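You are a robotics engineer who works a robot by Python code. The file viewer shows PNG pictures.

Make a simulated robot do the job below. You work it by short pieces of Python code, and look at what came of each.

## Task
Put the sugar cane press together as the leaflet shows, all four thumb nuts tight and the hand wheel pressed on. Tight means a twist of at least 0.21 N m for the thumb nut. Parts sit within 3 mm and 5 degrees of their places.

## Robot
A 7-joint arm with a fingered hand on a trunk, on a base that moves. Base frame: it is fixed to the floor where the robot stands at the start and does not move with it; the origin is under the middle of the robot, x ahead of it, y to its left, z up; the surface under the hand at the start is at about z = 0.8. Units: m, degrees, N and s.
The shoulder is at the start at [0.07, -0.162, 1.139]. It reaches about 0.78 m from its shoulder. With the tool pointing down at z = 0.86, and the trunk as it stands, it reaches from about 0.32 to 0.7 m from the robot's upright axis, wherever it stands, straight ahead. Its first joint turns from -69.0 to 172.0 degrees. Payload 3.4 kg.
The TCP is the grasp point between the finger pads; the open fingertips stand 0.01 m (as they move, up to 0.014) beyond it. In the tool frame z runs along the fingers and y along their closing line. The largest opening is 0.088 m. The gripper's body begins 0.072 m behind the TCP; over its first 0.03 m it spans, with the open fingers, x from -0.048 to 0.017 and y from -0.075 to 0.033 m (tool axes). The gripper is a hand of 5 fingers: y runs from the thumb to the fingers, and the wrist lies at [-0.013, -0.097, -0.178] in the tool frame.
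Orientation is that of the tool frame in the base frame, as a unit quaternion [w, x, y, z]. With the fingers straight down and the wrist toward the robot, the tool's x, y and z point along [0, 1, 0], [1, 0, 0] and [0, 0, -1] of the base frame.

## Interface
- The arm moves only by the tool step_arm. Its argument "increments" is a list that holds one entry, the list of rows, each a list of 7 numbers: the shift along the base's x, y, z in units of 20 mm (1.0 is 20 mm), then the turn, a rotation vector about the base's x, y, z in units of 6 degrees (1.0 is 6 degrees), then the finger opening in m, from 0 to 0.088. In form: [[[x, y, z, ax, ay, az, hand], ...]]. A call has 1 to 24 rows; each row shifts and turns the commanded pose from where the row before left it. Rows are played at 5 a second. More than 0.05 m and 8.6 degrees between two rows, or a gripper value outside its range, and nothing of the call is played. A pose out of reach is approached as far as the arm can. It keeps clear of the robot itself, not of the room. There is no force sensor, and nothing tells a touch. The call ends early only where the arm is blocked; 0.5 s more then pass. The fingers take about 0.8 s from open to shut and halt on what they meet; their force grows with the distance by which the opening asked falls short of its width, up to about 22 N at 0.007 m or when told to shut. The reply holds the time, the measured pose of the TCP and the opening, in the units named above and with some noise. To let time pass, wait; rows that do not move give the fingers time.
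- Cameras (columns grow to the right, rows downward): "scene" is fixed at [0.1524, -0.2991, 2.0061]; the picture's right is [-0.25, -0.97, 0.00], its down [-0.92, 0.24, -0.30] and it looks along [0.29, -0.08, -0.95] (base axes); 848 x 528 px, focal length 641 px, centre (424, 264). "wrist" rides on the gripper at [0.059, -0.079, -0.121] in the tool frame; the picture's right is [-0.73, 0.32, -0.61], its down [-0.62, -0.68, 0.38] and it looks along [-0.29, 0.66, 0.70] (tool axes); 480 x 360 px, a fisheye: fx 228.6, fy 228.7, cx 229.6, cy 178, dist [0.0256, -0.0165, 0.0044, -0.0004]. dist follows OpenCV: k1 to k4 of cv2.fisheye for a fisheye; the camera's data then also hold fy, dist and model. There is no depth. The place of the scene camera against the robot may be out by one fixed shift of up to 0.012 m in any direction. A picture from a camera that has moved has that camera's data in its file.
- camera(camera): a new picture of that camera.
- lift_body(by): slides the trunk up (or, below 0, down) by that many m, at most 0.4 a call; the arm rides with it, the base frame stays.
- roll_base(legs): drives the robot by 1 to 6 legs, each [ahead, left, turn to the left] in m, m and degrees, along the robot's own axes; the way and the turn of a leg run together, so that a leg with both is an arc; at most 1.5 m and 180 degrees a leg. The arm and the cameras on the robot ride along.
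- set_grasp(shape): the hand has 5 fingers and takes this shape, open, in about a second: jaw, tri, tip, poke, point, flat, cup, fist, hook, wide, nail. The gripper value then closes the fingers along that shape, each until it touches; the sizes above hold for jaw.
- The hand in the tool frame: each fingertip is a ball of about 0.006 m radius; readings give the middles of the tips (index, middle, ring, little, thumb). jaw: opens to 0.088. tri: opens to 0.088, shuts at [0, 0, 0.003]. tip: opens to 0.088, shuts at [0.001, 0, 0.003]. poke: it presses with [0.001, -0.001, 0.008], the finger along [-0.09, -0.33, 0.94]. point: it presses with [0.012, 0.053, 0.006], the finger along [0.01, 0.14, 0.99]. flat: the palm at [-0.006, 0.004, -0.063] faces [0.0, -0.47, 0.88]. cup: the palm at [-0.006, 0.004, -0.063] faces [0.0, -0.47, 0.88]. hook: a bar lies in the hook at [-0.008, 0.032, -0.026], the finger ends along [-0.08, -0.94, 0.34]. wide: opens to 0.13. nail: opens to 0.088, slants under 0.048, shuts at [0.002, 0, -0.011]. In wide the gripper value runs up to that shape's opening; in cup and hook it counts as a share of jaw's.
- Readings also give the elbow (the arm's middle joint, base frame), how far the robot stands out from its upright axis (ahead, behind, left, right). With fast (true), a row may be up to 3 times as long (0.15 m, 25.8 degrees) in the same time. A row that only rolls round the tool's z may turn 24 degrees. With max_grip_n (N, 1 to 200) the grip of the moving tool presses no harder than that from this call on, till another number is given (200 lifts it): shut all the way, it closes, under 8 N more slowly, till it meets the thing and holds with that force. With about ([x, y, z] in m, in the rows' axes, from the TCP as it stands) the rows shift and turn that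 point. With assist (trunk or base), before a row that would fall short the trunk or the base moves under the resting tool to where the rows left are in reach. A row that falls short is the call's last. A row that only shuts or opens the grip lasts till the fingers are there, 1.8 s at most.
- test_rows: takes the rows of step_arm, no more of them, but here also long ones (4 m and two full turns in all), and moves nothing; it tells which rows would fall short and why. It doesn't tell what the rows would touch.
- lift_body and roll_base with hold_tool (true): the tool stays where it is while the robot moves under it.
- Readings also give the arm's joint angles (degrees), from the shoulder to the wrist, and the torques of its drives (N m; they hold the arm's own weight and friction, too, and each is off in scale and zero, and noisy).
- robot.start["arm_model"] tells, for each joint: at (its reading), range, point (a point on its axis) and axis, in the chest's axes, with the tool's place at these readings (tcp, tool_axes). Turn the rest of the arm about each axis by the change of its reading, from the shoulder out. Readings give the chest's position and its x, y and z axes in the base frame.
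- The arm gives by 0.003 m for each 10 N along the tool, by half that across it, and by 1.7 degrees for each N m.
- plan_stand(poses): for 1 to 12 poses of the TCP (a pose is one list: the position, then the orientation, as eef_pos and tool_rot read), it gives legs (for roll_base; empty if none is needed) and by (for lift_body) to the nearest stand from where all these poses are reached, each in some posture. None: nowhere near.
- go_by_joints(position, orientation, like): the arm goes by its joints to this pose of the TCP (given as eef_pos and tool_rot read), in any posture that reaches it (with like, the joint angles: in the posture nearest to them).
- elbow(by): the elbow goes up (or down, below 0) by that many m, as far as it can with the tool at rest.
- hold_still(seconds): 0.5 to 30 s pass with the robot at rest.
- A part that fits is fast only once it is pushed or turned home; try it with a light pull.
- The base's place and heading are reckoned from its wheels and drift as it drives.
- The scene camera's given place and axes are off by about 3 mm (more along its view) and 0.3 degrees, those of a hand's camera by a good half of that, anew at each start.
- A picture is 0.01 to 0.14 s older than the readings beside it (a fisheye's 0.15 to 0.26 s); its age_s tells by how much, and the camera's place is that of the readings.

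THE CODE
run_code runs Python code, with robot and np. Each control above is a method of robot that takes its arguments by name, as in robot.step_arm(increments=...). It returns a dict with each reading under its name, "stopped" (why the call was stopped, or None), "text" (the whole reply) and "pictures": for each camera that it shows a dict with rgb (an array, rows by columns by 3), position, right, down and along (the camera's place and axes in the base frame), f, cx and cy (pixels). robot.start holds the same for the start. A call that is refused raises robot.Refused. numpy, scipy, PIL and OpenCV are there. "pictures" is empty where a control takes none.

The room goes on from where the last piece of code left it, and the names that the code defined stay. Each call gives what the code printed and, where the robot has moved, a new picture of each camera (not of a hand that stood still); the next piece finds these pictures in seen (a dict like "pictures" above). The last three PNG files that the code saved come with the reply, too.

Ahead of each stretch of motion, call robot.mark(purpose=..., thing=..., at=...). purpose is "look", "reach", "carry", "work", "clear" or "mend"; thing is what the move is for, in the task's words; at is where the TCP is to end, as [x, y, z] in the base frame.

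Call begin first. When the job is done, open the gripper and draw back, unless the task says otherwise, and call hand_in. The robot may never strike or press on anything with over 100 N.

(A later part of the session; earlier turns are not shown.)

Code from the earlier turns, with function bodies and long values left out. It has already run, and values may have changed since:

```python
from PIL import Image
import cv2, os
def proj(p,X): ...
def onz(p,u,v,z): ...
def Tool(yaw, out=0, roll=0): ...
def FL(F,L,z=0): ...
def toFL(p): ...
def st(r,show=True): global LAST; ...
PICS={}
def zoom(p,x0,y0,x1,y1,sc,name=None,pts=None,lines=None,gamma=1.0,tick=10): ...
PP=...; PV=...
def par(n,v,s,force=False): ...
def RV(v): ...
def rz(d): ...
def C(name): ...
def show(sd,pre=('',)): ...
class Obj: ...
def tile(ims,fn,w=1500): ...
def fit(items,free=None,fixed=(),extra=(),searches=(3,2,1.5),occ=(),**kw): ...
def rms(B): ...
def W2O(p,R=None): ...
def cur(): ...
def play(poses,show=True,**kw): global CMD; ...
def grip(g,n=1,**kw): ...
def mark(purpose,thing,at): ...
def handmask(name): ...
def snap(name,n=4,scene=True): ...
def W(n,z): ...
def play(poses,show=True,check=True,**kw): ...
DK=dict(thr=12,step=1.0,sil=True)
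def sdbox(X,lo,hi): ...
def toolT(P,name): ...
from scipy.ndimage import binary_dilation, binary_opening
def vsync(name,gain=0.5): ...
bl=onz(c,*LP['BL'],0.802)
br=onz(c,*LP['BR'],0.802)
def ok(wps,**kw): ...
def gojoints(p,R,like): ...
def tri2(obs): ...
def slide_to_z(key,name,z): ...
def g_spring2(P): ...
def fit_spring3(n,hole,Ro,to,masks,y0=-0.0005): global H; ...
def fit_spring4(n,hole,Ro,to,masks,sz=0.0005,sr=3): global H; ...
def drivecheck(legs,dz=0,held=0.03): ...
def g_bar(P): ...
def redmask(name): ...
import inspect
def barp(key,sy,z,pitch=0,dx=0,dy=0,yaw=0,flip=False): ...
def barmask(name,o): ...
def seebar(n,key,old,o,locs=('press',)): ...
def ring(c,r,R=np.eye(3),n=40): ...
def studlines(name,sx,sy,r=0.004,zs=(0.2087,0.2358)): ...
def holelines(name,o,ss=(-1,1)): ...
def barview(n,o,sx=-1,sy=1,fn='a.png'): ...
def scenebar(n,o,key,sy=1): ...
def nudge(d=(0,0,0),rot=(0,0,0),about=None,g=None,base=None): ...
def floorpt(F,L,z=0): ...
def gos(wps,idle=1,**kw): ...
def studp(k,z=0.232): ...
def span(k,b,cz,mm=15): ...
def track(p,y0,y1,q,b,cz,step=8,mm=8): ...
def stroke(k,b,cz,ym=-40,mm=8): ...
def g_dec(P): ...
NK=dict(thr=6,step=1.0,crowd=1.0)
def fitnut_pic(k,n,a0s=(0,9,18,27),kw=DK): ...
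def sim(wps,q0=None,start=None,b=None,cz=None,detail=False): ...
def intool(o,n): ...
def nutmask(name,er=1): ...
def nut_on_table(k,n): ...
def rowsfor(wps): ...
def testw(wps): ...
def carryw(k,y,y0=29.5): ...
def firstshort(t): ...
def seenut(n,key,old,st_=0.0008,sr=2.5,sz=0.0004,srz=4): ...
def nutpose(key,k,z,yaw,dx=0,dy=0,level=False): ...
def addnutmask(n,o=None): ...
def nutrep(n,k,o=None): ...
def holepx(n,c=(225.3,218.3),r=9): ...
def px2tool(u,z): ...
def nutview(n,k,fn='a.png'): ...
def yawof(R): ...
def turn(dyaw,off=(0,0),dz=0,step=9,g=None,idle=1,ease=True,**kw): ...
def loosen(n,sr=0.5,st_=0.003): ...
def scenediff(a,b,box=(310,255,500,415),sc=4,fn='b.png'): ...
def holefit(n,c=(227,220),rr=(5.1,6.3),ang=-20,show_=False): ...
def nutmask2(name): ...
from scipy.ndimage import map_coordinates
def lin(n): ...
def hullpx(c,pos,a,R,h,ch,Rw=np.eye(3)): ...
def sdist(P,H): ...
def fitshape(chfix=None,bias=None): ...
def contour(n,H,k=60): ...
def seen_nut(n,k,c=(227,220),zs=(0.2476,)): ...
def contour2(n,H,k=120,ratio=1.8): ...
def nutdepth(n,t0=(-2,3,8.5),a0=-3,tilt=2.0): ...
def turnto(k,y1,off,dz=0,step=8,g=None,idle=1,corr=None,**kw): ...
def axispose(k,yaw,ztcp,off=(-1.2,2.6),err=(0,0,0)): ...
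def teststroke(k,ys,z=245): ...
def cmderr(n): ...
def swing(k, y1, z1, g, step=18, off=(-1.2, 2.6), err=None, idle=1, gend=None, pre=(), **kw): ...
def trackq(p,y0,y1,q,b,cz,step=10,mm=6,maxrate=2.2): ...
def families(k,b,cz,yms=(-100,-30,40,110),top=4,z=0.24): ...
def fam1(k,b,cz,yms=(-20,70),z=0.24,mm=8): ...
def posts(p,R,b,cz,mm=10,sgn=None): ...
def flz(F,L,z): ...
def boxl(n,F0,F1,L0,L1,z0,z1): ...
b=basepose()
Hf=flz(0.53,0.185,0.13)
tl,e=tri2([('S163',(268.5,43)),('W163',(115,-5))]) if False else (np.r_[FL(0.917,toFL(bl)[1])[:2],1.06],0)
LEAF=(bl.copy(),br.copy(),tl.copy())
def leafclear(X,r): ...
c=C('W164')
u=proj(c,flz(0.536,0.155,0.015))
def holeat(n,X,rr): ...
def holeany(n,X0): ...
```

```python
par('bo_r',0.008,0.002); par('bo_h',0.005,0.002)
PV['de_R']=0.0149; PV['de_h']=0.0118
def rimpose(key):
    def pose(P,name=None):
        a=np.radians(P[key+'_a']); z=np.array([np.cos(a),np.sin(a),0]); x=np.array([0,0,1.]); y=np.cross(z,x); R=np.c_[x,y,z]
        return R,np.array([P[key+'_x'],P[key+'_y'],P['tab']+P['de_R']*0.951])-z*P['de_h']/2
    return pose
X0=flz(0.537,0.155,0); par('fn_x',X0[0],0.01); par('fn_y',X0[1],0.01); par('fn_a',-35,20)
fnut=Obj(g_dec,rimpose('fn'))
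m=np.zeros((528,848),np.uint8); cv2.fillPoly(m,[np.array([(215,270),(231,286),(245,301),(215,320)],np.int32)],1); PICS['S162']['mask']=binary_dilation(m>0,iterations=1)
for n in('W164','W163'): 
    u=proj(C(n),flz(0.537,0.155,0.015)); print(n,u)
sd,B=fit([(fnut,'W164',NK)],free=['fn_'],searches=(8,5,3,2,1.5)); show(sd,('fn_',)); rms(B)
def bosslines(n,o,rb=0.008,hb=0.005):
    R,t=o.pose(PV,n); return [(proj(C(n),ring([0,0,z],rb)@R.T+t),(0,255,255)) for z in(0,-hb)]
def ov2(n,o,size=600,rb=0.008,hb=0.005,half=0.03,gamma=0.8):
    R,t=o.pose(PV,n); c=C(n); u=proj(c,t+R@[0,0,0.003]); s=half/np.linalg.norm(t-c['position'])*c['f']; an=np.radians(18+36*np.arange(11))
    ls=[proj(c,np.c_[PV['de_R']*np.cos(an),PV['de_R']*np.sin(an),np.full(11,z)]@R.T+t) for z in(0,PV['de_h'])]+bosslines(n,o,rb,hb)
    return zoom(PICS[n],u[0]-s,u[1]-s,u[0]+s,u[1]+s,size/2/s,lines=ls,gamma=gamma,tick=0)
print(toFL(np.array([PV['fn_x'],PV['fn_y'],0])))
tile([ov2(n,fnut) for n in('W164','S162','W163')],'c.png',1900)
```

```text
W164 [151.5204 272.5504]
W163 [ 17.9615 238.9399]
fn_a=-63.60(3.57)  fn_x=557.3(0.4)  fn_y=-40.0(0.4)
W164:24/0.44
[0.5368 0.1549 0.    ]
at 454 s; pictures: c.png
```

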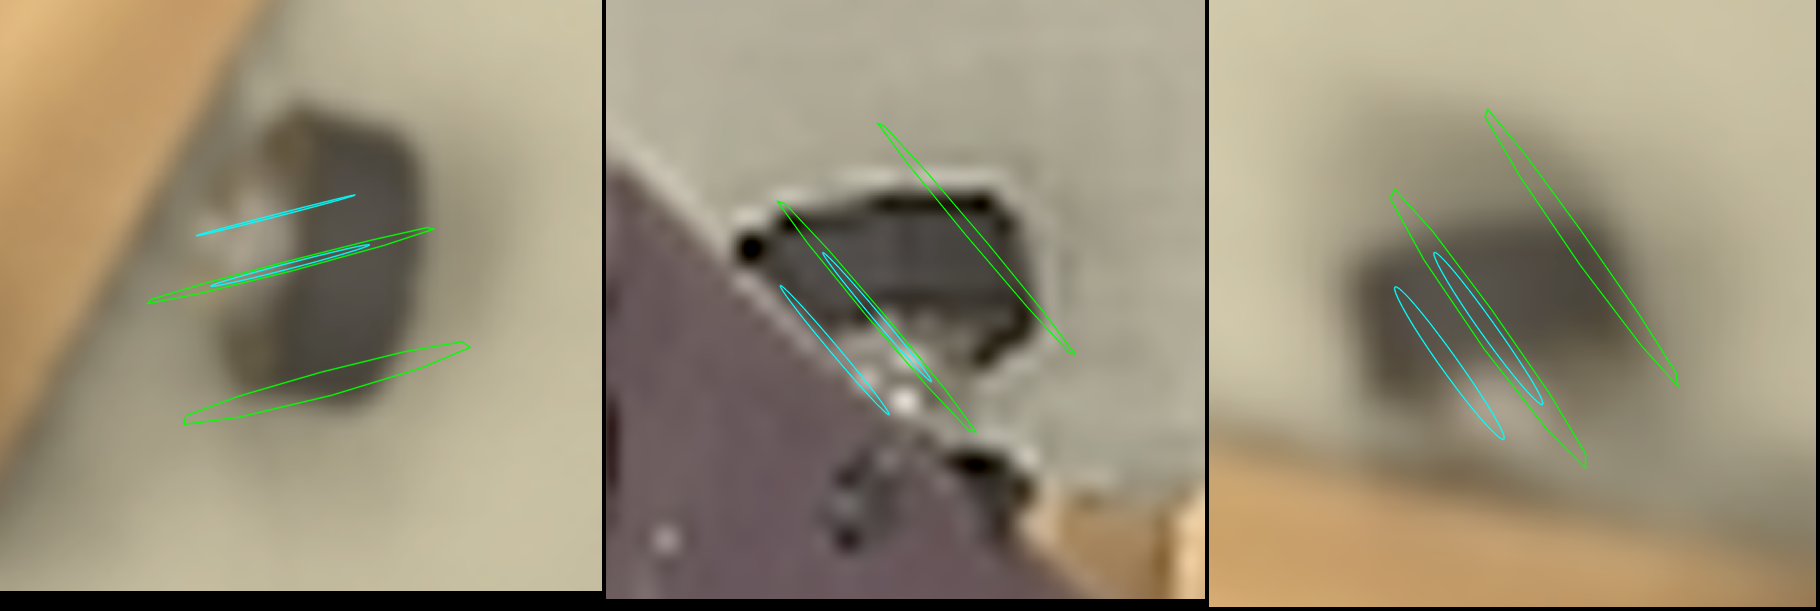

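```python
PV['fn_a']=-3; PP['fn_a']=(-3,10); PV['fn_x'],PV['fn_y']=X0[:2]
sd,B=fit([(fnut,'S162',DK),(fnut,'W163',DK)],free=['fn_'],searches=(3,2,1.5)); show(sd,('fn_',)); rms(B)
loosen('164',0.08,0.003); u0=proj(C('W164'),np.array([PV['fn_x'],PV['fn_y'],0.816])); print(u0)
sd,B=fit([(fnut,'W164',DK)],free=['W164t'],searches=(8,5,3,2)); show(sd,('W164t',)); rms(B)
sd,B=fit([(fnut,'S162',DK),(fnut,'W163',DK),(fnut,'W164',DK)],free=['fn_','W164t'],searches=(2,1.5)); show(sd,('fn_','W164t')); rms(B)
print(toFL(np.array([PV['fn_x'],PV['fn_y'],0])))
tile([ov2(n,fnut) for n in('W164','S162','W163')],'c.png',1900)
```

```text
fn_a=-2.53(1.95)  fn_x=556.4(0.3)  fn_y=-35.0(0.3)
S162:18/0.14 W163:35/0.43
[151.0462 267.7614]
W164tx=-0.8(0.9)  W164ty=-1.7(0.4)  W164tz=-0.3(2.3)
W164:46/0.51
W164tx=-0.8(0.9)  W164ty=-1.7(0.5)  W164tz=-0.4(2.3)  fn_a=-1.53(1.31)  fn_x=556.4(0.3)  fn_y=-34.9(0.3)
S162:19/0.12 W163:35/0.45 W164:45/0.48
[0.5342 0.1594 0.    ]
at 454 s; pictures: c.png
```

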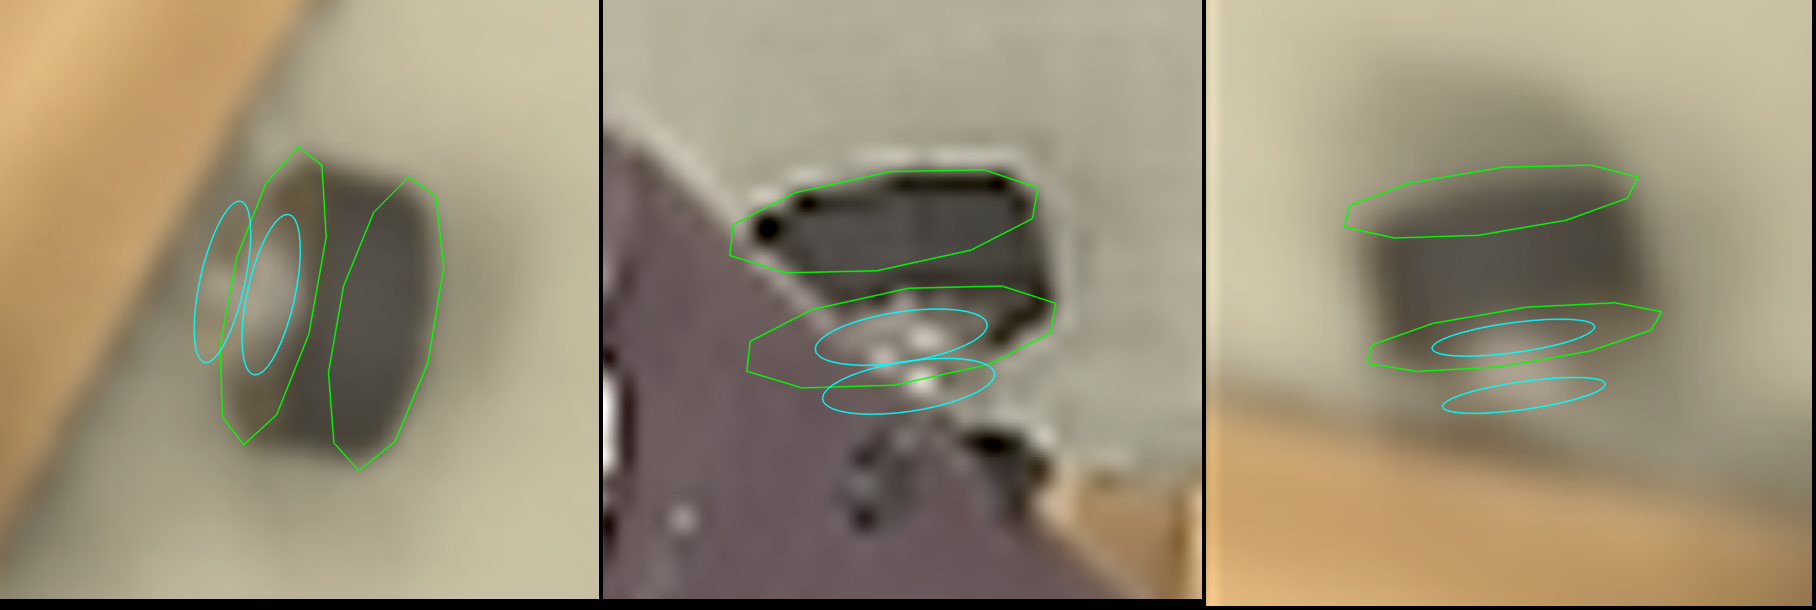

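```python
def Ry(a): return RV(np.radians([0,a,0]))
Xn=np.array([PV['fn_x'],PV['fn_y'],0.8015+0.0145]); Xe=flz(0.585,0.17,0.012)
for cz in(1.362,1.3,1.25,1.2):
    for th in(45,30,15,0):
        R=rz(-2)@Ry(th)@Tool(90); o=posts(Xn-R[:,2]*0.003,R,b,cz); o=[x for x in o if x[2]>15]
        print(cz,'start',th,len(o),max(o,key=lambda r:min(r[1],r[2])) if o else '')
    for th in(-35,-50):
      for yw in(-2,-25,25):
        R=rz(yw)@Ry(th)@Tool(90); o=posts(Xe-R[:,2]*0.003,R,b,cz); o=[x for x in o if x[2]>15]
        print(cz,'  end',th,yw,len(o),max(o,key=lambda r:min(r[1],r[2])) if o else '')
```

```text
1.362 start 45 0 
1.362 start 30 0 
1.362 start 15 15 ([44, 52, -116, 38, -3, 59, 58], 22, 89, [0.46, -0.09, 1.2])
1.362 start 0 20 ([37, 63, -102, 61, -6, 36, 46], 44, 76, [0.44, -0.14, 1.23])
1.362   end -35 -2 15 ([27, 63, -97, 65, 56, 31, -35], 49, 47, [0.42, -0.15, 1.21])
1.362   end -35 -25 23 ([14, 64, -79, 77, -72, -26, 102], 55, 55, [0.4, -0.17, 1.21])
1.362   end -35 25 16 ([22, 56, -80, 41, -1, 53, -7], 28, 44, [0.42, -0.13, 1.18])
1.362   end -50 -2 13 ([27, 59, -108, 63, -99, -48, 118], 33, 29, [0.42, -0.14, 1.2])
1.362   end -50 -25 25 ([20, 59, -94, 75, -66, -47, 92], 33, 29, [0.4, -0.15, 1.19])
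1.362   end -50 25 18 ([14, 51, -70, 32, 8, 62, -26], 19, 22, [0.39, -0.12, 1.15])
1.3 start 45 0 
1.3 start 30 0 
1.3 start 15 15 ([51, 66, -109, 62, -20, 51, 70], 29, 84, [0.46, -0.15, 1.2])
1.3 start 0 12 ([31, 75, -84, 78, -30, 34, 66], 47, 55, [0.42, -0.18, 1.21])
1.3   end -35 -2 7 ([31, 75, -96, 83, 60, 24, -40], 50, 33, [0.41, -0.19, 1.21])
1.3   end -35 -25 10 ([28, 75, -93, 94, -57, -29, 92], 50, 51, [0.41, -0.19, 1.2])
1.3   end -35 25 6 ([40, 70, -105, 65, 14, 44, -11], 37, 39, [0.43, -0.17, 1.2])
1.3   end -50 -2 6 ([36, 71, -112, 82, -95, -43, 109], 34, 29, [0.42, -0.18, 1.19])
1.3   end -50 -25 12 ([21, 70, -91, 93, -59, -47, 82], 33, 29, [0.4, -0.18, 1.18])
1.3   end -50 25 4 ([39, 67, -115, 62, -139, -54, 138], 25, 18, [0.43, -0.16, 1.18])
1.25 start 45 0 
1.25 start 30 2 ([65, 62, -127, 54, -13, 69, 79], 11, 74, [0.48, -0.12, 1.17])
1.25 start 15 10 ([65, 74, -118, 74, -25, 50, 77], 29, 72, [0.45, -0.17, 1.19])
1.25 start 0 7 ([31, 82, -79, 88, -37, 34, 76], 46, 43, [0.41, -0.2, 1.19])
1.25   end -35 -2 4 ([38, 84, -99, 94, -120, -19, 139], 32, 24, [0.4, -0.21, 1.2])
1.25   end -35 -25 6 ([30, 83, -91, 105, -48, -28, 82], 39, 39, [0.4, -0.21, 1.19])
1.25   end -35 25 3 ([53, 79, -113, 78, 9, 40, -6], 34, 29, [0.42, -0.19, 1.19])
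1.25   end -50 -2 2 ([50, 80, -122, 95, -93, -39, 105], 24, 21, [0.42, -0.2, 1.19])
1.25   end -50 -25 4 ([47, 77, -118, 105, -53, -52, 80], 28, 29, [0.42, -0.19, 1.18])
1.25   end -50 25 0 
1.2 start 45 0 
1.2 start 30 1 ([74, 71, -123, 67, -24, 69, 88], 11, 70, [0.47, -0.15, 1.15])
1.2 start 15 4 ([64, 82, -106, 83, -38, 54, 90], 27, 42, [0.42, -0.19, 1.16])
1.2 start 0 6 ([10, 89, -53, 97, -43, 37, 85], 44, 30, [0.39, -0.22, 1.18])
1.2   end -35 -2 6 ([-46, 97, -15, 103, -110, -20, 135], 19, 25, [0.41, -0.21, 1.2])
1.2   end -35 -25 2 ([43, 90, -99, 114, -37, -26, 72], 30, 27, [0.39, -0.22, 1.18])
1.2   end -35 25 0 
1.2   end -50 -2 0 
1.2   end -50 -25 0 
1.2   end -50 25 0
at 454 s; pictures: none, as the robot has not moved
```

```python
mark('mend','thumb nut',Xn)
r=st(robot.set_grasp(shape='tip')); CMD[2]=0.088; print(LAST['fingertips'])
vsync('W164',0.6)
RS=rz(-2)@Ry(18)@Tool(90); G0=Xn-RS@np.array([0.001,0.0,0.003])
wps=[(G0-RS[:,2]*0.065,RS,0.06),(G0-RS[:,2]*0.03,RS,0.052)]
print(ok(wps),sim(wps+[(G0,RS)]))
RE=rz(-2)@Ry(-52)@Tool(90); Xe=flz(0.59,0.17,0.0135); G1=Xe-RE@np.array([0.001,0,0.003])
w2=[(G0,RS),(G0+[0,0,0.04],RS),((G0+G1)/2+[0,0,0.055],rz(-2)@Ry(-15)@Tool(90)),(G1+[0,0,0.035],RE),(G1,RE)]
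print(firstshort(testw(wps+w2)),sim(wps+w2))
```

```text
t 454.8 stop None pos [0.5664, -0.0214, 0.9321] q [0.0, 0.186, 0.983, -0.001] w 0.0802 
  j [25.8, 83.4, -75.9, 98.7, -49.0, 15.4, 102.6] tau [4.31, 10.02, 4.33, 0.54, 0.03, -0.15, 0.0] elb [0.405, -0.2178, 1.3098] base [0.1235, 0.1692, 23.4] cz 1.3624
[[0.0015, 0.0477, 0.0031], [-0.0073, -0.0027, -0.0373], [-0.022, -0.0062, -0.0464], [-0.0316, -0.0074, -0.0519], [0.0002, -0.0489, 0.0011]]
vsync mm [-0.1 -2.1 -0.1] deg [-0.18  0.05 -0.06]
(True, 'every row is in reach') (array([ 29.7734,  47.5183, -71.086 ,  27.6979, -41.5276,  69.6543,  69.3133]), {'m': 11, 'c': 86, 'e': 0, 'l': 165})
None (array([-15.6885,  40.9603, -10.0928,  61.1921, -22.3429,  29.5626, -10.7413]), {'m': 11, 'c': 7, 'e': 0, 'l': 165})
at 456 s; pictures: scene, wrist
```

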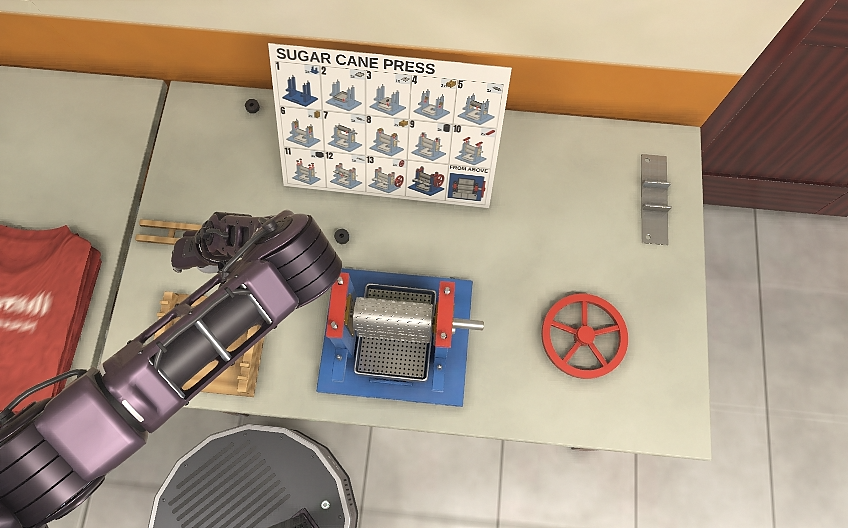

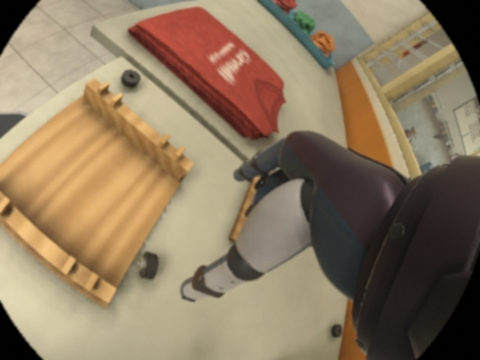

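```python
gos(wps,v=0.03,vend=0.008)
snap('165',scene=False); loosen('165',0.08,0.0025); handmask('W165')
sd,B=fit([(fnut,'W165',DK)],free=['W165t'],searches=(8,5,3,2,1.5)); show(sd,('W165t',)); rms(B)
R,t=toolT(PV,'W165'); print('knob centre in tool',(R.T@(Xn-t)*1e3).round(1)); print(LAST['fingertips'])
u=proj(C('W165'),Xn)
tile([ov2('W165',fnut,size=750,half=0.025),zoom(PICS['W165'],u[0]-33,u[1]-33,u[0]+33,u[1]+33,11.3,gamma=0.8)],'c.png',1900)
```

```text
t 460.2 stop None pos [0.5682, -0.0447, 0.8476] q [-0.157, 0.028, 0.987, 0.006] w 0.0451 
  j [32.1, 57.4, -76.6, 46.0, -39.2, 63.2, 76.8] tau [7.47, 9.47, 3.02, -0.65, 0.22, 0.2, 0.05] elb [0.4466, -0.1347, 1.2032] base [0.1235, 0.1692, 23.4] cz 1.3592
  rows 7 err mm [-3.2  2.1  0.5] deg [ 0.18  0.07 -0.05]
W165tx=2.5(0.1)  W165ty=-0.3(0.7)  W165tz=3.3(1.8)
W165:76/0.51
knob centre in tool [ 1.5  0.3 37.4]
[[0.0008, 0.0286, 0.0036], [-0.0084, -0.0031, -0.0407], [-0.0211, -0.0057, -0.0474], [-0.0301, -0.0063, -0.052], [-0.0003, -0.029, 0.0027]]
at 460 s; pictures: scene, wrist, c.png
```

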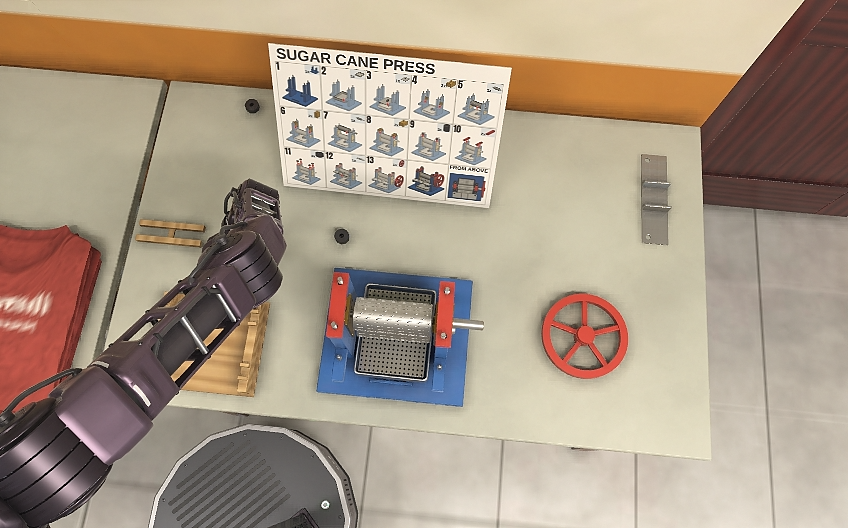

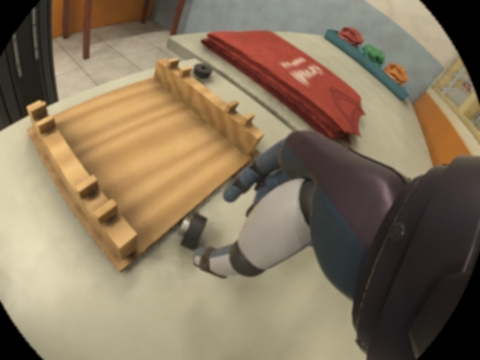

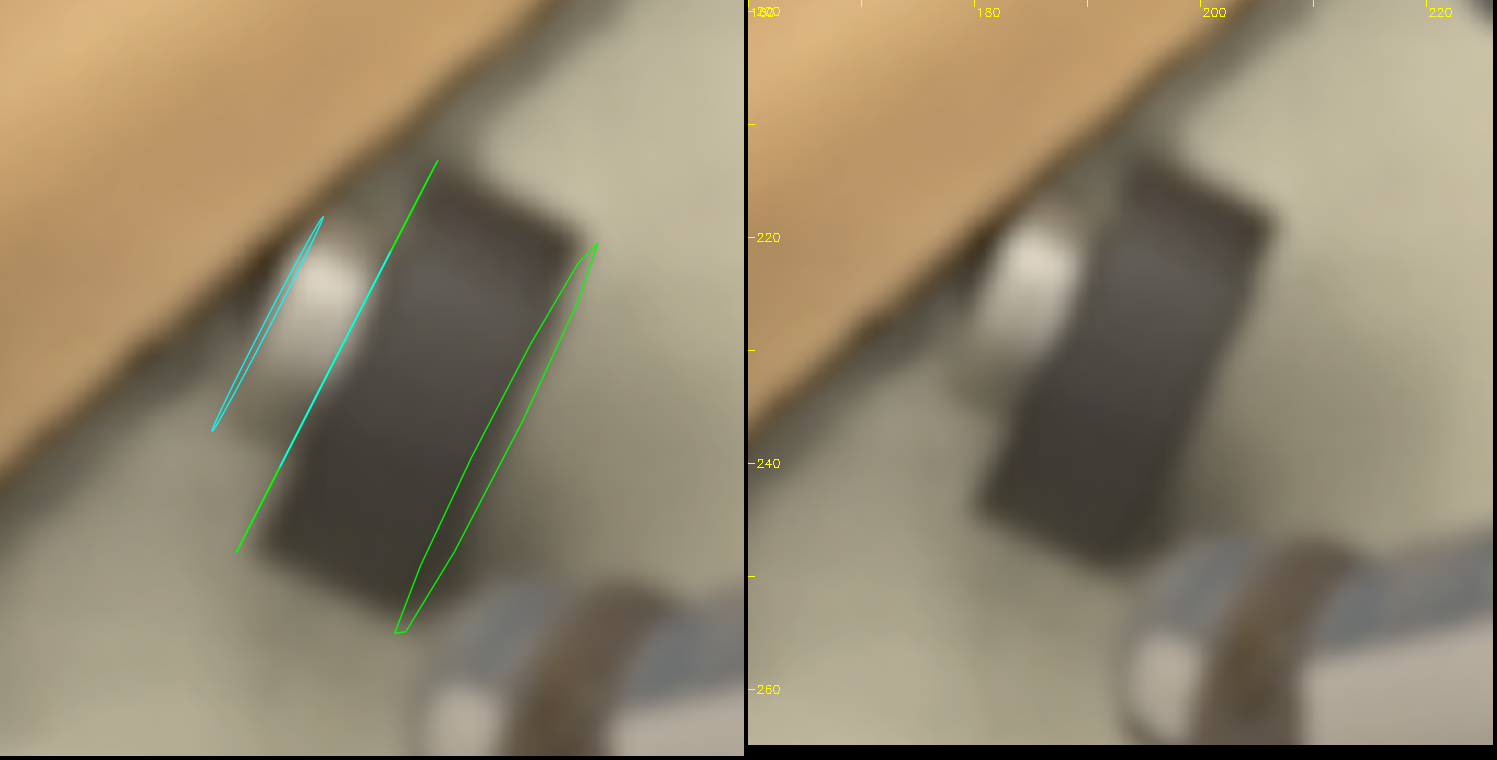

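```python
PP['fn_a']=(-2,5); 
sd,B=fit([(fnut,'S162',DK),(fnut,'W163',DK),(fnut,'W164',DK),(fnut,'W165',DK)],free=['fn_','W164t','W165t','de_h'],searches=(2.5,2,1.5)); show(sd,('fn_','W164t','W165t','de_')); rms(B)
R,t=fnut.pose(PV); c=C('W165'); g=lin('W165'); v=c['position']-t; v=R.T@v; v[2]=0; v/=np.linalg.norm(v); s_=np.cross([0,0,1],v); print('view vs axis',np.degrees(np.arcsin((R.T@(c['position']-t))[2]/np.linalg.norm(c['position']-t))))
zs=np.arange(-0.010,0.017,0.0005)
import matplotlib
```

```text
W164tx=-0.6(0.9)  W164ty=-1.6(0.5)  W164tz=-1.2(2.3)  W165tx=2.9(0.3)  W165ty=1.0(0.9)  W165tz=-0.1(2.2)  de_h=11.2(0.2)  fn_a=-0.35(0.66)  fn_x=556.5(0.3)  fn_y=-34.9(0.3)
S162:19/0.12 W163:35/0.39 W164:46/0.37 W165:78/0.33
view vs axis -0.5957854803432873
Traceback (most recent call last):
  File "code304", line 5, in <module>
    import matplotlib
ModuleNotFoundError: No module named 'matplotlib'
at 460 s; pictures: none, as the robot has not moved
```

```python
print((zs*1e3).round(1))
for lat in(-0.012,-0.005,-0.002,0.002,0.005,0.012):
    X=(s_*lat+v*np.sqrt(max(0.008**2-lat**2,0))*0+np.outer(zs,[0,0,1]))@R.T+t; u=proj(c,X); pr=map_coordinates(g,u.T[::-1],order=3); d=np.gradient(pr)
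    pk=[(round(zs[i]*1e3+0.5*0.5*(abs(d[i-1])-abs(d[i+1]))/(abs(d[i-1])-2*abs(d[i])+abs(d[i+1])),1),round(d[i]*1e3)) for i in range(1,len(zs)-1) if abs(d[i])>abs(d[i-1]) and abs(d[i])>abs(d[i+1]) and abs(d[i])>0.004]
    print(lat,pk)
ls=np.arange(-0.02,0.02,0.0005)
for z in(-0.0025,0.0055):
    X=(np.outer(ls,s_)+[0,0,z])@R.T+t; u=proj(c,X); pr=map_coordinates(g,u.T[::-1],order=3); print(z,[(round(l*1e3,1),round(p*1e3)) for l,p in zip(ls,pr)][::2])
```

```text
[-10.   -9.5  -9.   -8.5  -8.   -7.5  -7.   -6.5  -6.   -5.5  -5.   -4.5  -4.   -3.5  -3.   -2.5  -2.   -1.5  -1.   -0.5   0.    0.5   1.    1.5   2.    2.5
   3.    3.5   4.    4.5   5.    5.5   6.    6.5   7.    7.5   8.    8.5   9.    9.5  10.   10.5  11.   11.5  12.   12.5  13.   13.5  14.   14.5  15.   15.5
  16.   16.5  17. ]
-0.012 [(np.float64(-5.1), -50), (np.float64(-0.0), -11), (np.float64(11.6), 66), (np.float64(14.3), -7)]
-0.005 [(np.float64(-8.0), -56), (np.float64(-4.9), 109), (np.float64(-0.4), -90), (np.float64(12.3), 32)]
-0.002 [(np.float64(-9.1), -58), (np.float64(-4.9), 96), (np.float64(-2.3), -15), (np.float64(0.1), -77), (np.float64(12.2), 25)]
0.002 [(np.float64(-7.6), 8), (np.float64(-4.9), 30), (np.float64(-1.9), -11), (np.float64(0.2), -26), (np.float64(12.5), 14), (np.float64(16.6), 5)]
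0.005 [(np.float64(-7.1), 17), (np.float64(-2.2), -8), (np.float64(-0.1), -11), (np.float64(12.6), 9)]
0.012 [(np.float64(-4.9), -6), (np.float64(-4.2), -5), (np.float64(0.1), -34), (np.float64(13.8), 21), (np.float64(16.5), -6)]
-0.0025 [(np.float64(-20.0), 246), (np.float64(-19.0), 208), (np.float64(-18.0), 165), (np.float64(-17.0), 127), (np.float64(-16.0), 94), (np.float64(-15.0), 67), (np.float64(-14.0), 55), (np.float64(-13.0), 58), (np.float64(-12.0), 64), (np.float64(-11.0), 70), (np.float64(-10.0), 72), (np.float64(-9.0), 77), (np.float64(-8.0), 113), (np.float64(-7.0), 168), (np.float64(-6.0), 274), (np.float64(-5.0), 454), (np.float64(-4.0), 554), (np.float64(-3.0), 494), (np.float64(-2.0), 391), (np.float64(-1.0), 326), (np.float64(0.0), 274), (np.float64(1.0), 220), (np.float64(2.0), 164), (np.float64(3.0), 120), (np.float64(4.0), 94), (np.float64(5.0), 81), (np.float64(6.0), 79), (np.float64(7.0), 96), (np.float64(8.0), 139), (np.float64(9.0), 164), (np.float64(10.0), 172), (np.float64(11.0), 173), (np.float64(12.0), 172), (np.float64(13.0), 179), (np.float64(14.0), 189), (np.float64(15.0), 195), (np.float64(16.0), 203), (np.float64(17.0), 219), (np.float64(18.0), 236), (np.float64(19.0), 245)]
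0.0055 [(np.float64(-20.0), 324), (np.float64(-19.0), 331), (np.float64(-18.0), 345), (np.float64(-17.0), 355), (np.float64(-16.0), 322), (np.float64(-15.0), 205), (np.float64(-14.0), 78), (np.float64(-13.0), 32), (np.float64(-12.0), 28), (np.float64(-11.0), 34), (np.float64(-10.0), 41), (np.float64(-9.0), 48), (np.float64(-8.0), 56), (np.float64(-7.0), 57), (np.float64(-6.0), 53), (np.float64(-5.0), 48), (np.float64(-4.0), 44), (np.float64(-3.0), 41), (np.float64(-2.0), 38), (np.float64(-1.0), 35), (np.float64(0.0), 31), (np.float64(1.0), 29), (np.float64(2.0), 27), (np.float64(3.0), 24), (np.float64(4.0), 22), (np.float64(5.0), 20), (np.float64(6.0), 19), (np.float64(7.0), 18), (np.float64(8.0), 18), (np.float64(9.0), 17), (np.float64(10.0), 18), (np.float64(11.0), 18), (np.float64(12.0), 21), (np.float64(13.0), 31), (np.float64(14.0), 69), (np.float64(15.0), 115), (np.float64(16.0), 137), (np.float64(17.0), 145), (np.float64(18.0), 156), (np.float64(19.0), 174)]
at 460 s; pictures: none, as the robot has not moved
```

```python
PV['de_h']=0.0112; PV['de_R']=0.0149; NH=0.016
Xn=np.array([PV['fn_x'],PV['fn_y'],0.8015+0.0143]); R,t=toolT(PV,'W165'); print('knob centre in tool',(R.T@(Xn-t)*1e3).round(1))
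vsync('W165',0.8)
RS=rz(-0.5)@Ry(18)@Tool(90); G0=Xn-RS@np.array([0.0005,0.0,0.003])
wps=[(G0-RS[:,2]*0.01,RS,0.05),(G0,RS,0.048)]
print(ok(wps)); gos(wps,v=0.012,v0=0.008,vend=0.004)
snap('166',scene=False); loosen('166',0.08,0.0025); handmask('W166'); PP['W166tz']=(PV['W165tz'],0.001)
sd,B=fit([(fnut,'W166',DK)],free=['W166t'],searches=(6,4,3,2,1.5)); show(sd,('W166t',)); rms(B)
R,t=toolT(PV,'W166'); print('knob centre in tool',(R.T@(Xn-t)*1e3).round(1)); print(LAST['fingertips'])
tile([ov2('W166',fnut,size=750,half=0.035)],'c.png',1900)
```

```text
knob centre in tool [ 2.7 -1.  34.4]
vsync mm [2.3 0.8 0.6] deg [0.01 0.17 0.03]
(True, 'every row is in reach')
t 461.5 stop None pos [0.5596, -0.0439, 0.8171] q [-0.155, 0.016, 0.988, 0.004] w 0.0473 
  j [30.3, 51.1, -75.9, 35.8, -38.6, 65.6, 70.6] tau [6.98, 8.88, 2.33, -0.44, 0.15, 0.23, 0.06] elb [0.4467, -0.1088, 1.1766] base [0.1235, 0.1692, 23.4] cz 1.3592
  rows 5 err mm [-2.1  2.4 -1.4] deg [ 0.16 -0.17 -0.16]
W166tx=1.7(0.2)  W166ty=1.9(0.5)  W166tz=0.0(1.0)
W166:25/0.60
knob centre in tool [ 1.9 -1.3  2.6]
[[0.0001, 0.0293, 0.0039], [-0.0067, -0.0034, -0.0403], [-0.0217, -0.0065, -0.0464], [-0.0313, -0.0069, -0.0514], [0.0, -0.0306, 0.0029]]
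at 462 s; pictures: scene, wrist, c.png
```

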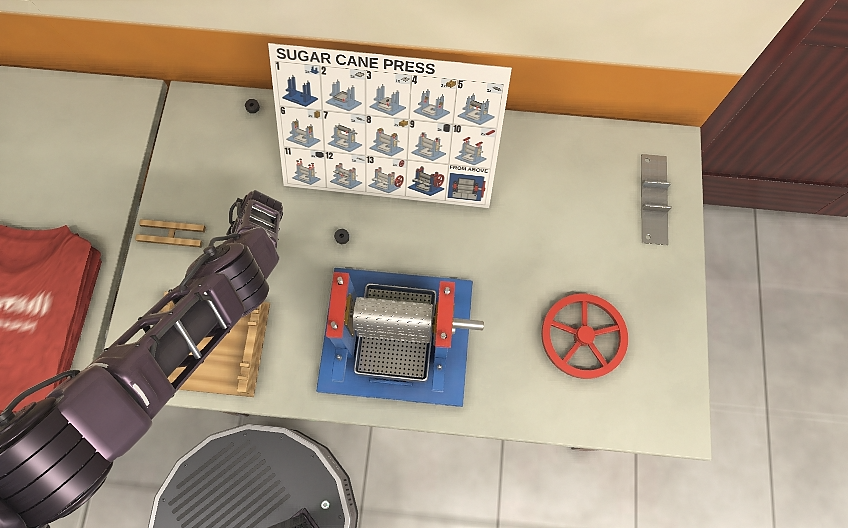

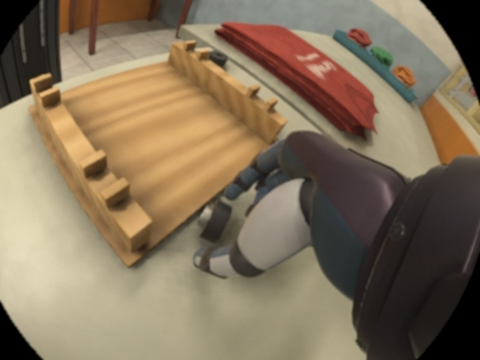

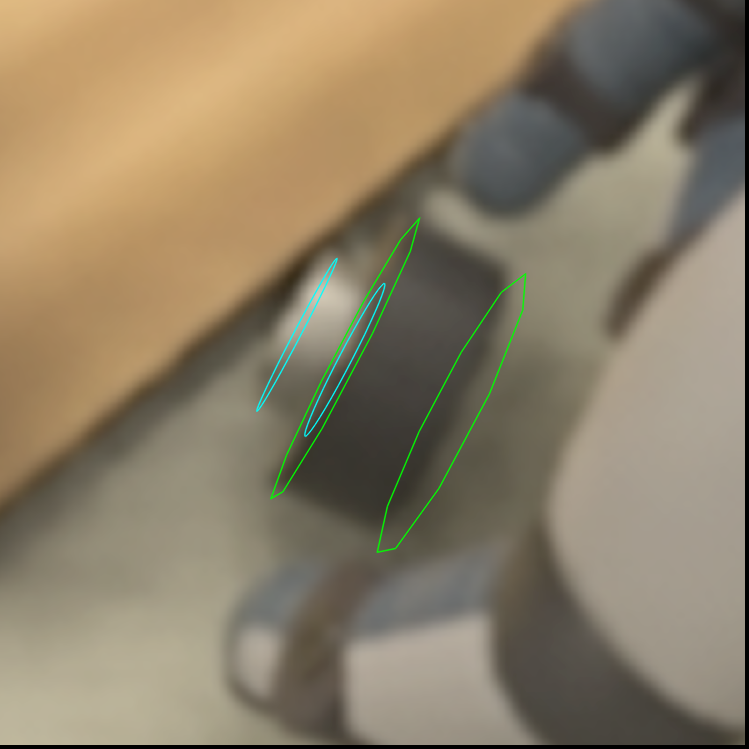

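```python
p,R=cur(); q=p+R@[0.0012,-0.0005,0]
play([(*W2O(q,R),0.042),(*W2O(q,R),0.037)])
r=grip(0.0,n=4,max_grip_n=9)
print(LAST['fingertips'],LAST['gripper_width'])
snap('167',scene=False); Image.fromarray(zoom(PICS['W167'],180,175,260,265,8,gamma=0.8)).save('c.png')
G0=cur()[0]
for F,L in((0.60,0.19),(0.59,0.21),(0.62,0.18),(0.64,0.17)):
  for yw in(-0.5,-15,-30):
    RE=rz(yw)@Ry(-52)@Tool(90); Xe=flz(F,L,0.0135); G1=Xe-RE@np.array([0.001,0,0.003])
    w2=[(G0+[0.004,0,0.04],RS),((G0+G1)/2+[0,0,0.055],rz(yw/2)@Ry(-15)@Tool(90)),(G1+[0,0,0.035],RE),(G1,RE)]
    cam=toFL(G1+RE@[0.059,-0.079,-0.121]); q2,i2=sim(w2); print(F,L,yw,q2.round(),i2,cam.round(3),firstshort(testw(w2)))
print([toFL(onz(C('S147'),*u,0.81)).round(3) for u in((140,221),(205,225),(137,240),(204,246))])
```

```text
t 462.5 stop None pos [0.5582, -0.045, 0.8181] q [-0.155, 0.016, 0.988, 0.003] w 0.036 
  j [30.1, 51.5, -75.9, 36.6, -38.6, 65.2, 70.8] tau [7.12, 8.62, 2.58, -0.8, 0.24, 0.36, 0.02] elb [0.4471, -0.1108, 1.1797] base [0.1235, 0.1692, 23.4] cz 1.3592
  rows 2 err mm [-2.4  1.7 -0.8] deg [ 0.05 -0.17 -0.14]
t 464.3 stop None pos [0.5582, -0.0449, 0.818] q [-0.155, 0.016, 0.988, 0.003] w 0.0251 
  j [30.1, 51.5, -75.9, 36.5, -38.6, 65.2, 70.7] tau [7.01, 8.66, 2.61, -0.6, 0.19, 0.31, -0.02] elb [0.4471, -0.1108, 1.1797] base [0.1235, 0.1692, 23.4] cz 1.3592
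  rows 4 err mm [-2.4  1.8 -0.9] deg [ 0.05 -0.17 -0.14]
[[0.0004, 0.0171, 0.003], [-0.0067, -0.0032, -0.047], [-0.0217, -0.0053, -0.0517], [-0.03, -0.0074, -0.057], [-0.0005, -0.0178, 0.0022]] 0.0251
0.6 0.19 -0.5 [-11.  43. -16.  60. -19.  28. -11.] {'m': 17, 'c': 13, 'e': 0, 'l': 177} [0.501 0.071 0.846] None
0.6 0.19 -15 [-17.  33.  -1.  70. -38.  14.   2.] {'m': 17, 'c': 27, 'e': 0, 'l': 177} [0.474 0.099 0.846] None
0.6 0.19 -30 [-15.  37. -16.  76. -77. -14.  58.] {'m': 17, 'c': 27, 'e': 0, 'l': 177} [0.455 0.135 0.846] None
0.59 0.21 -0.5 [-12.  40. -14.  64. -26.  25.  -7.] {'m': 17, 'c': 23, 'e': 0, 'l': 177} [0.491 0.091 0.846] None
0.59 0.21 -15 [-16.  30.  -1.  72. -49.  12.  11.] {'m': 17, 'c': 27, 'e': 0, 'l': 177} [0.464 0.119 0.846] None
0.59 0.21 -30 [ -5.  48. -44.  77. -65. -32.  64.] {'m': 17, 'c': 27, 'e': 0, 'l': 177} [0.445 0.155 0.846] None
0.62 0.18 -0.5 [ -7.  44. -20.  53. -16.  33. -12.] {'m': 17, 'c': 10, 'e': 0, 'l': 177} [0.521 0.061 0.846] None
0.62 0.18 -15 [-14.  35.  -4.  64. -31.  17.  -2.] {'m': 17, 'c': 23, 'e': 0, 'l': 177} [0.494 0.089 0.846] None
0.62 0.18 -30 [-15.  26.   4.  71. -71.   3.  35.] {'m': 17, 'c': 27, 'e': 0, 'l': 177} [0.475 0.125 0.846] None
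0.64 0.17 -0.5 [ -1.  45. -24.  45. -14.  38. -13.] {'m': 17, 'c': 12, 'e': 0, 'l': 173} [0.541 0.051 0.846] None
0.64 0.17 -15 [-10.  38.  -6.  58. -25.  20.  -5.] {'m': 17, 'c': 19, 'e': 0, 'l': 177} [0.514 0.079 0.846] None
0.64 0.17 -30 [-12.  28.   5.  67. -56.   6.  21.] {'m': 17, 'c': 27, 'e': 0, 'l': 177} [0.495 0.115 0.846] None
Traceback (most recent call last):
  File "code307", line 12, in <module>
    print([toFL(onz(C('S147'),*u,0.81)).round(3) for u in((140,221),(205,225),(137,240),(204,246))])
                    ~^^^^^^^^
TypeError: 'numpy.ndarray' object is not callable
at 464 s; pictures: scene, wrist, c.png
```

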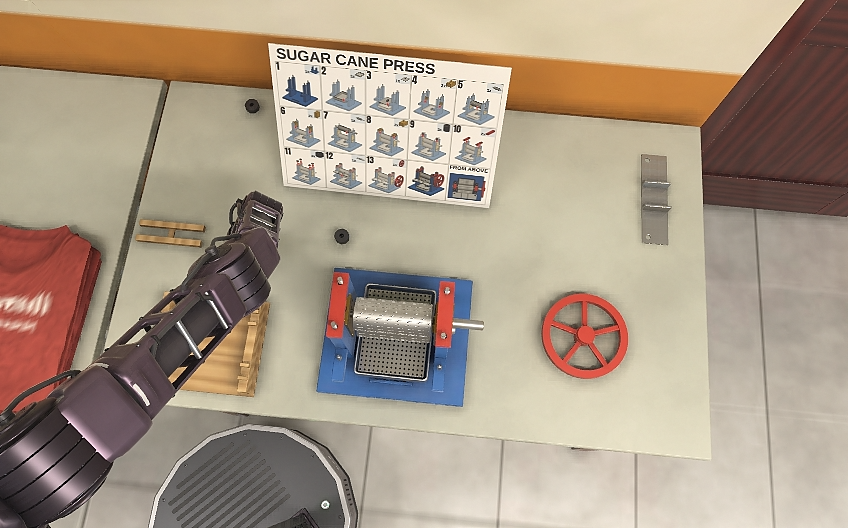

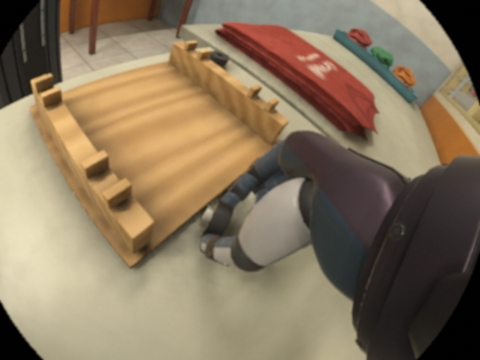

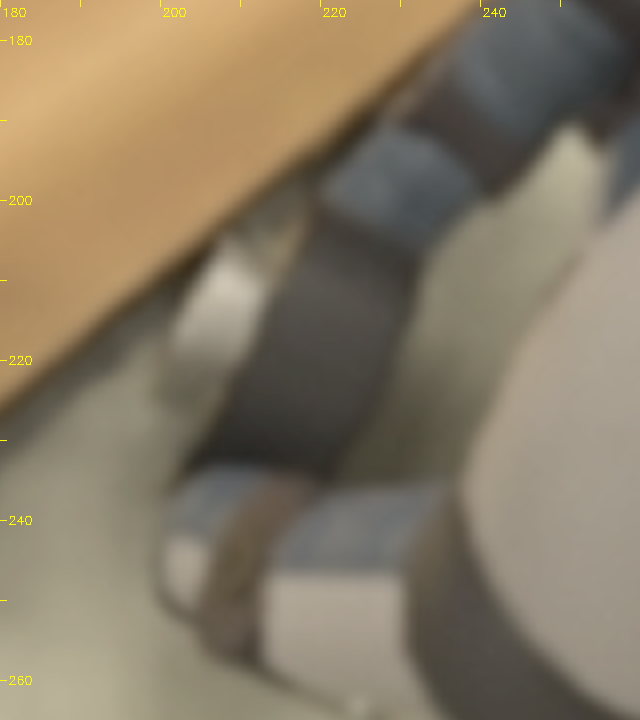

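```python
print(type(C),type(onz),type(toFL),type(cam))
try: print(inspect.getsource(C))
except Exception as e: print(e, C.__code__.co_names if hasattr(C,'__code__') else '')
import types,gc
fs=[o for o in gc.get_objects() if isinstance(o,types.FunctionType) and o.__name__=='cam']; print(fs,[f.__code__.co_filename for f in fs])
users=[n for n,f in list(globals().items()) if isinstance(f,types.FunctionType) and 'cam' in f.__code__.co_names]; print(users)
```

```text
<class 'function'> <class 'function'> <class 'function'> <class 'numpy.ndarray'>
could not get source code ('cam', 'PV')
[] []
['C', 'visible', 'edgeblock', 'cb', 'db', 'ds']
at 464 s; pictures: none, as the robot has not moved
```

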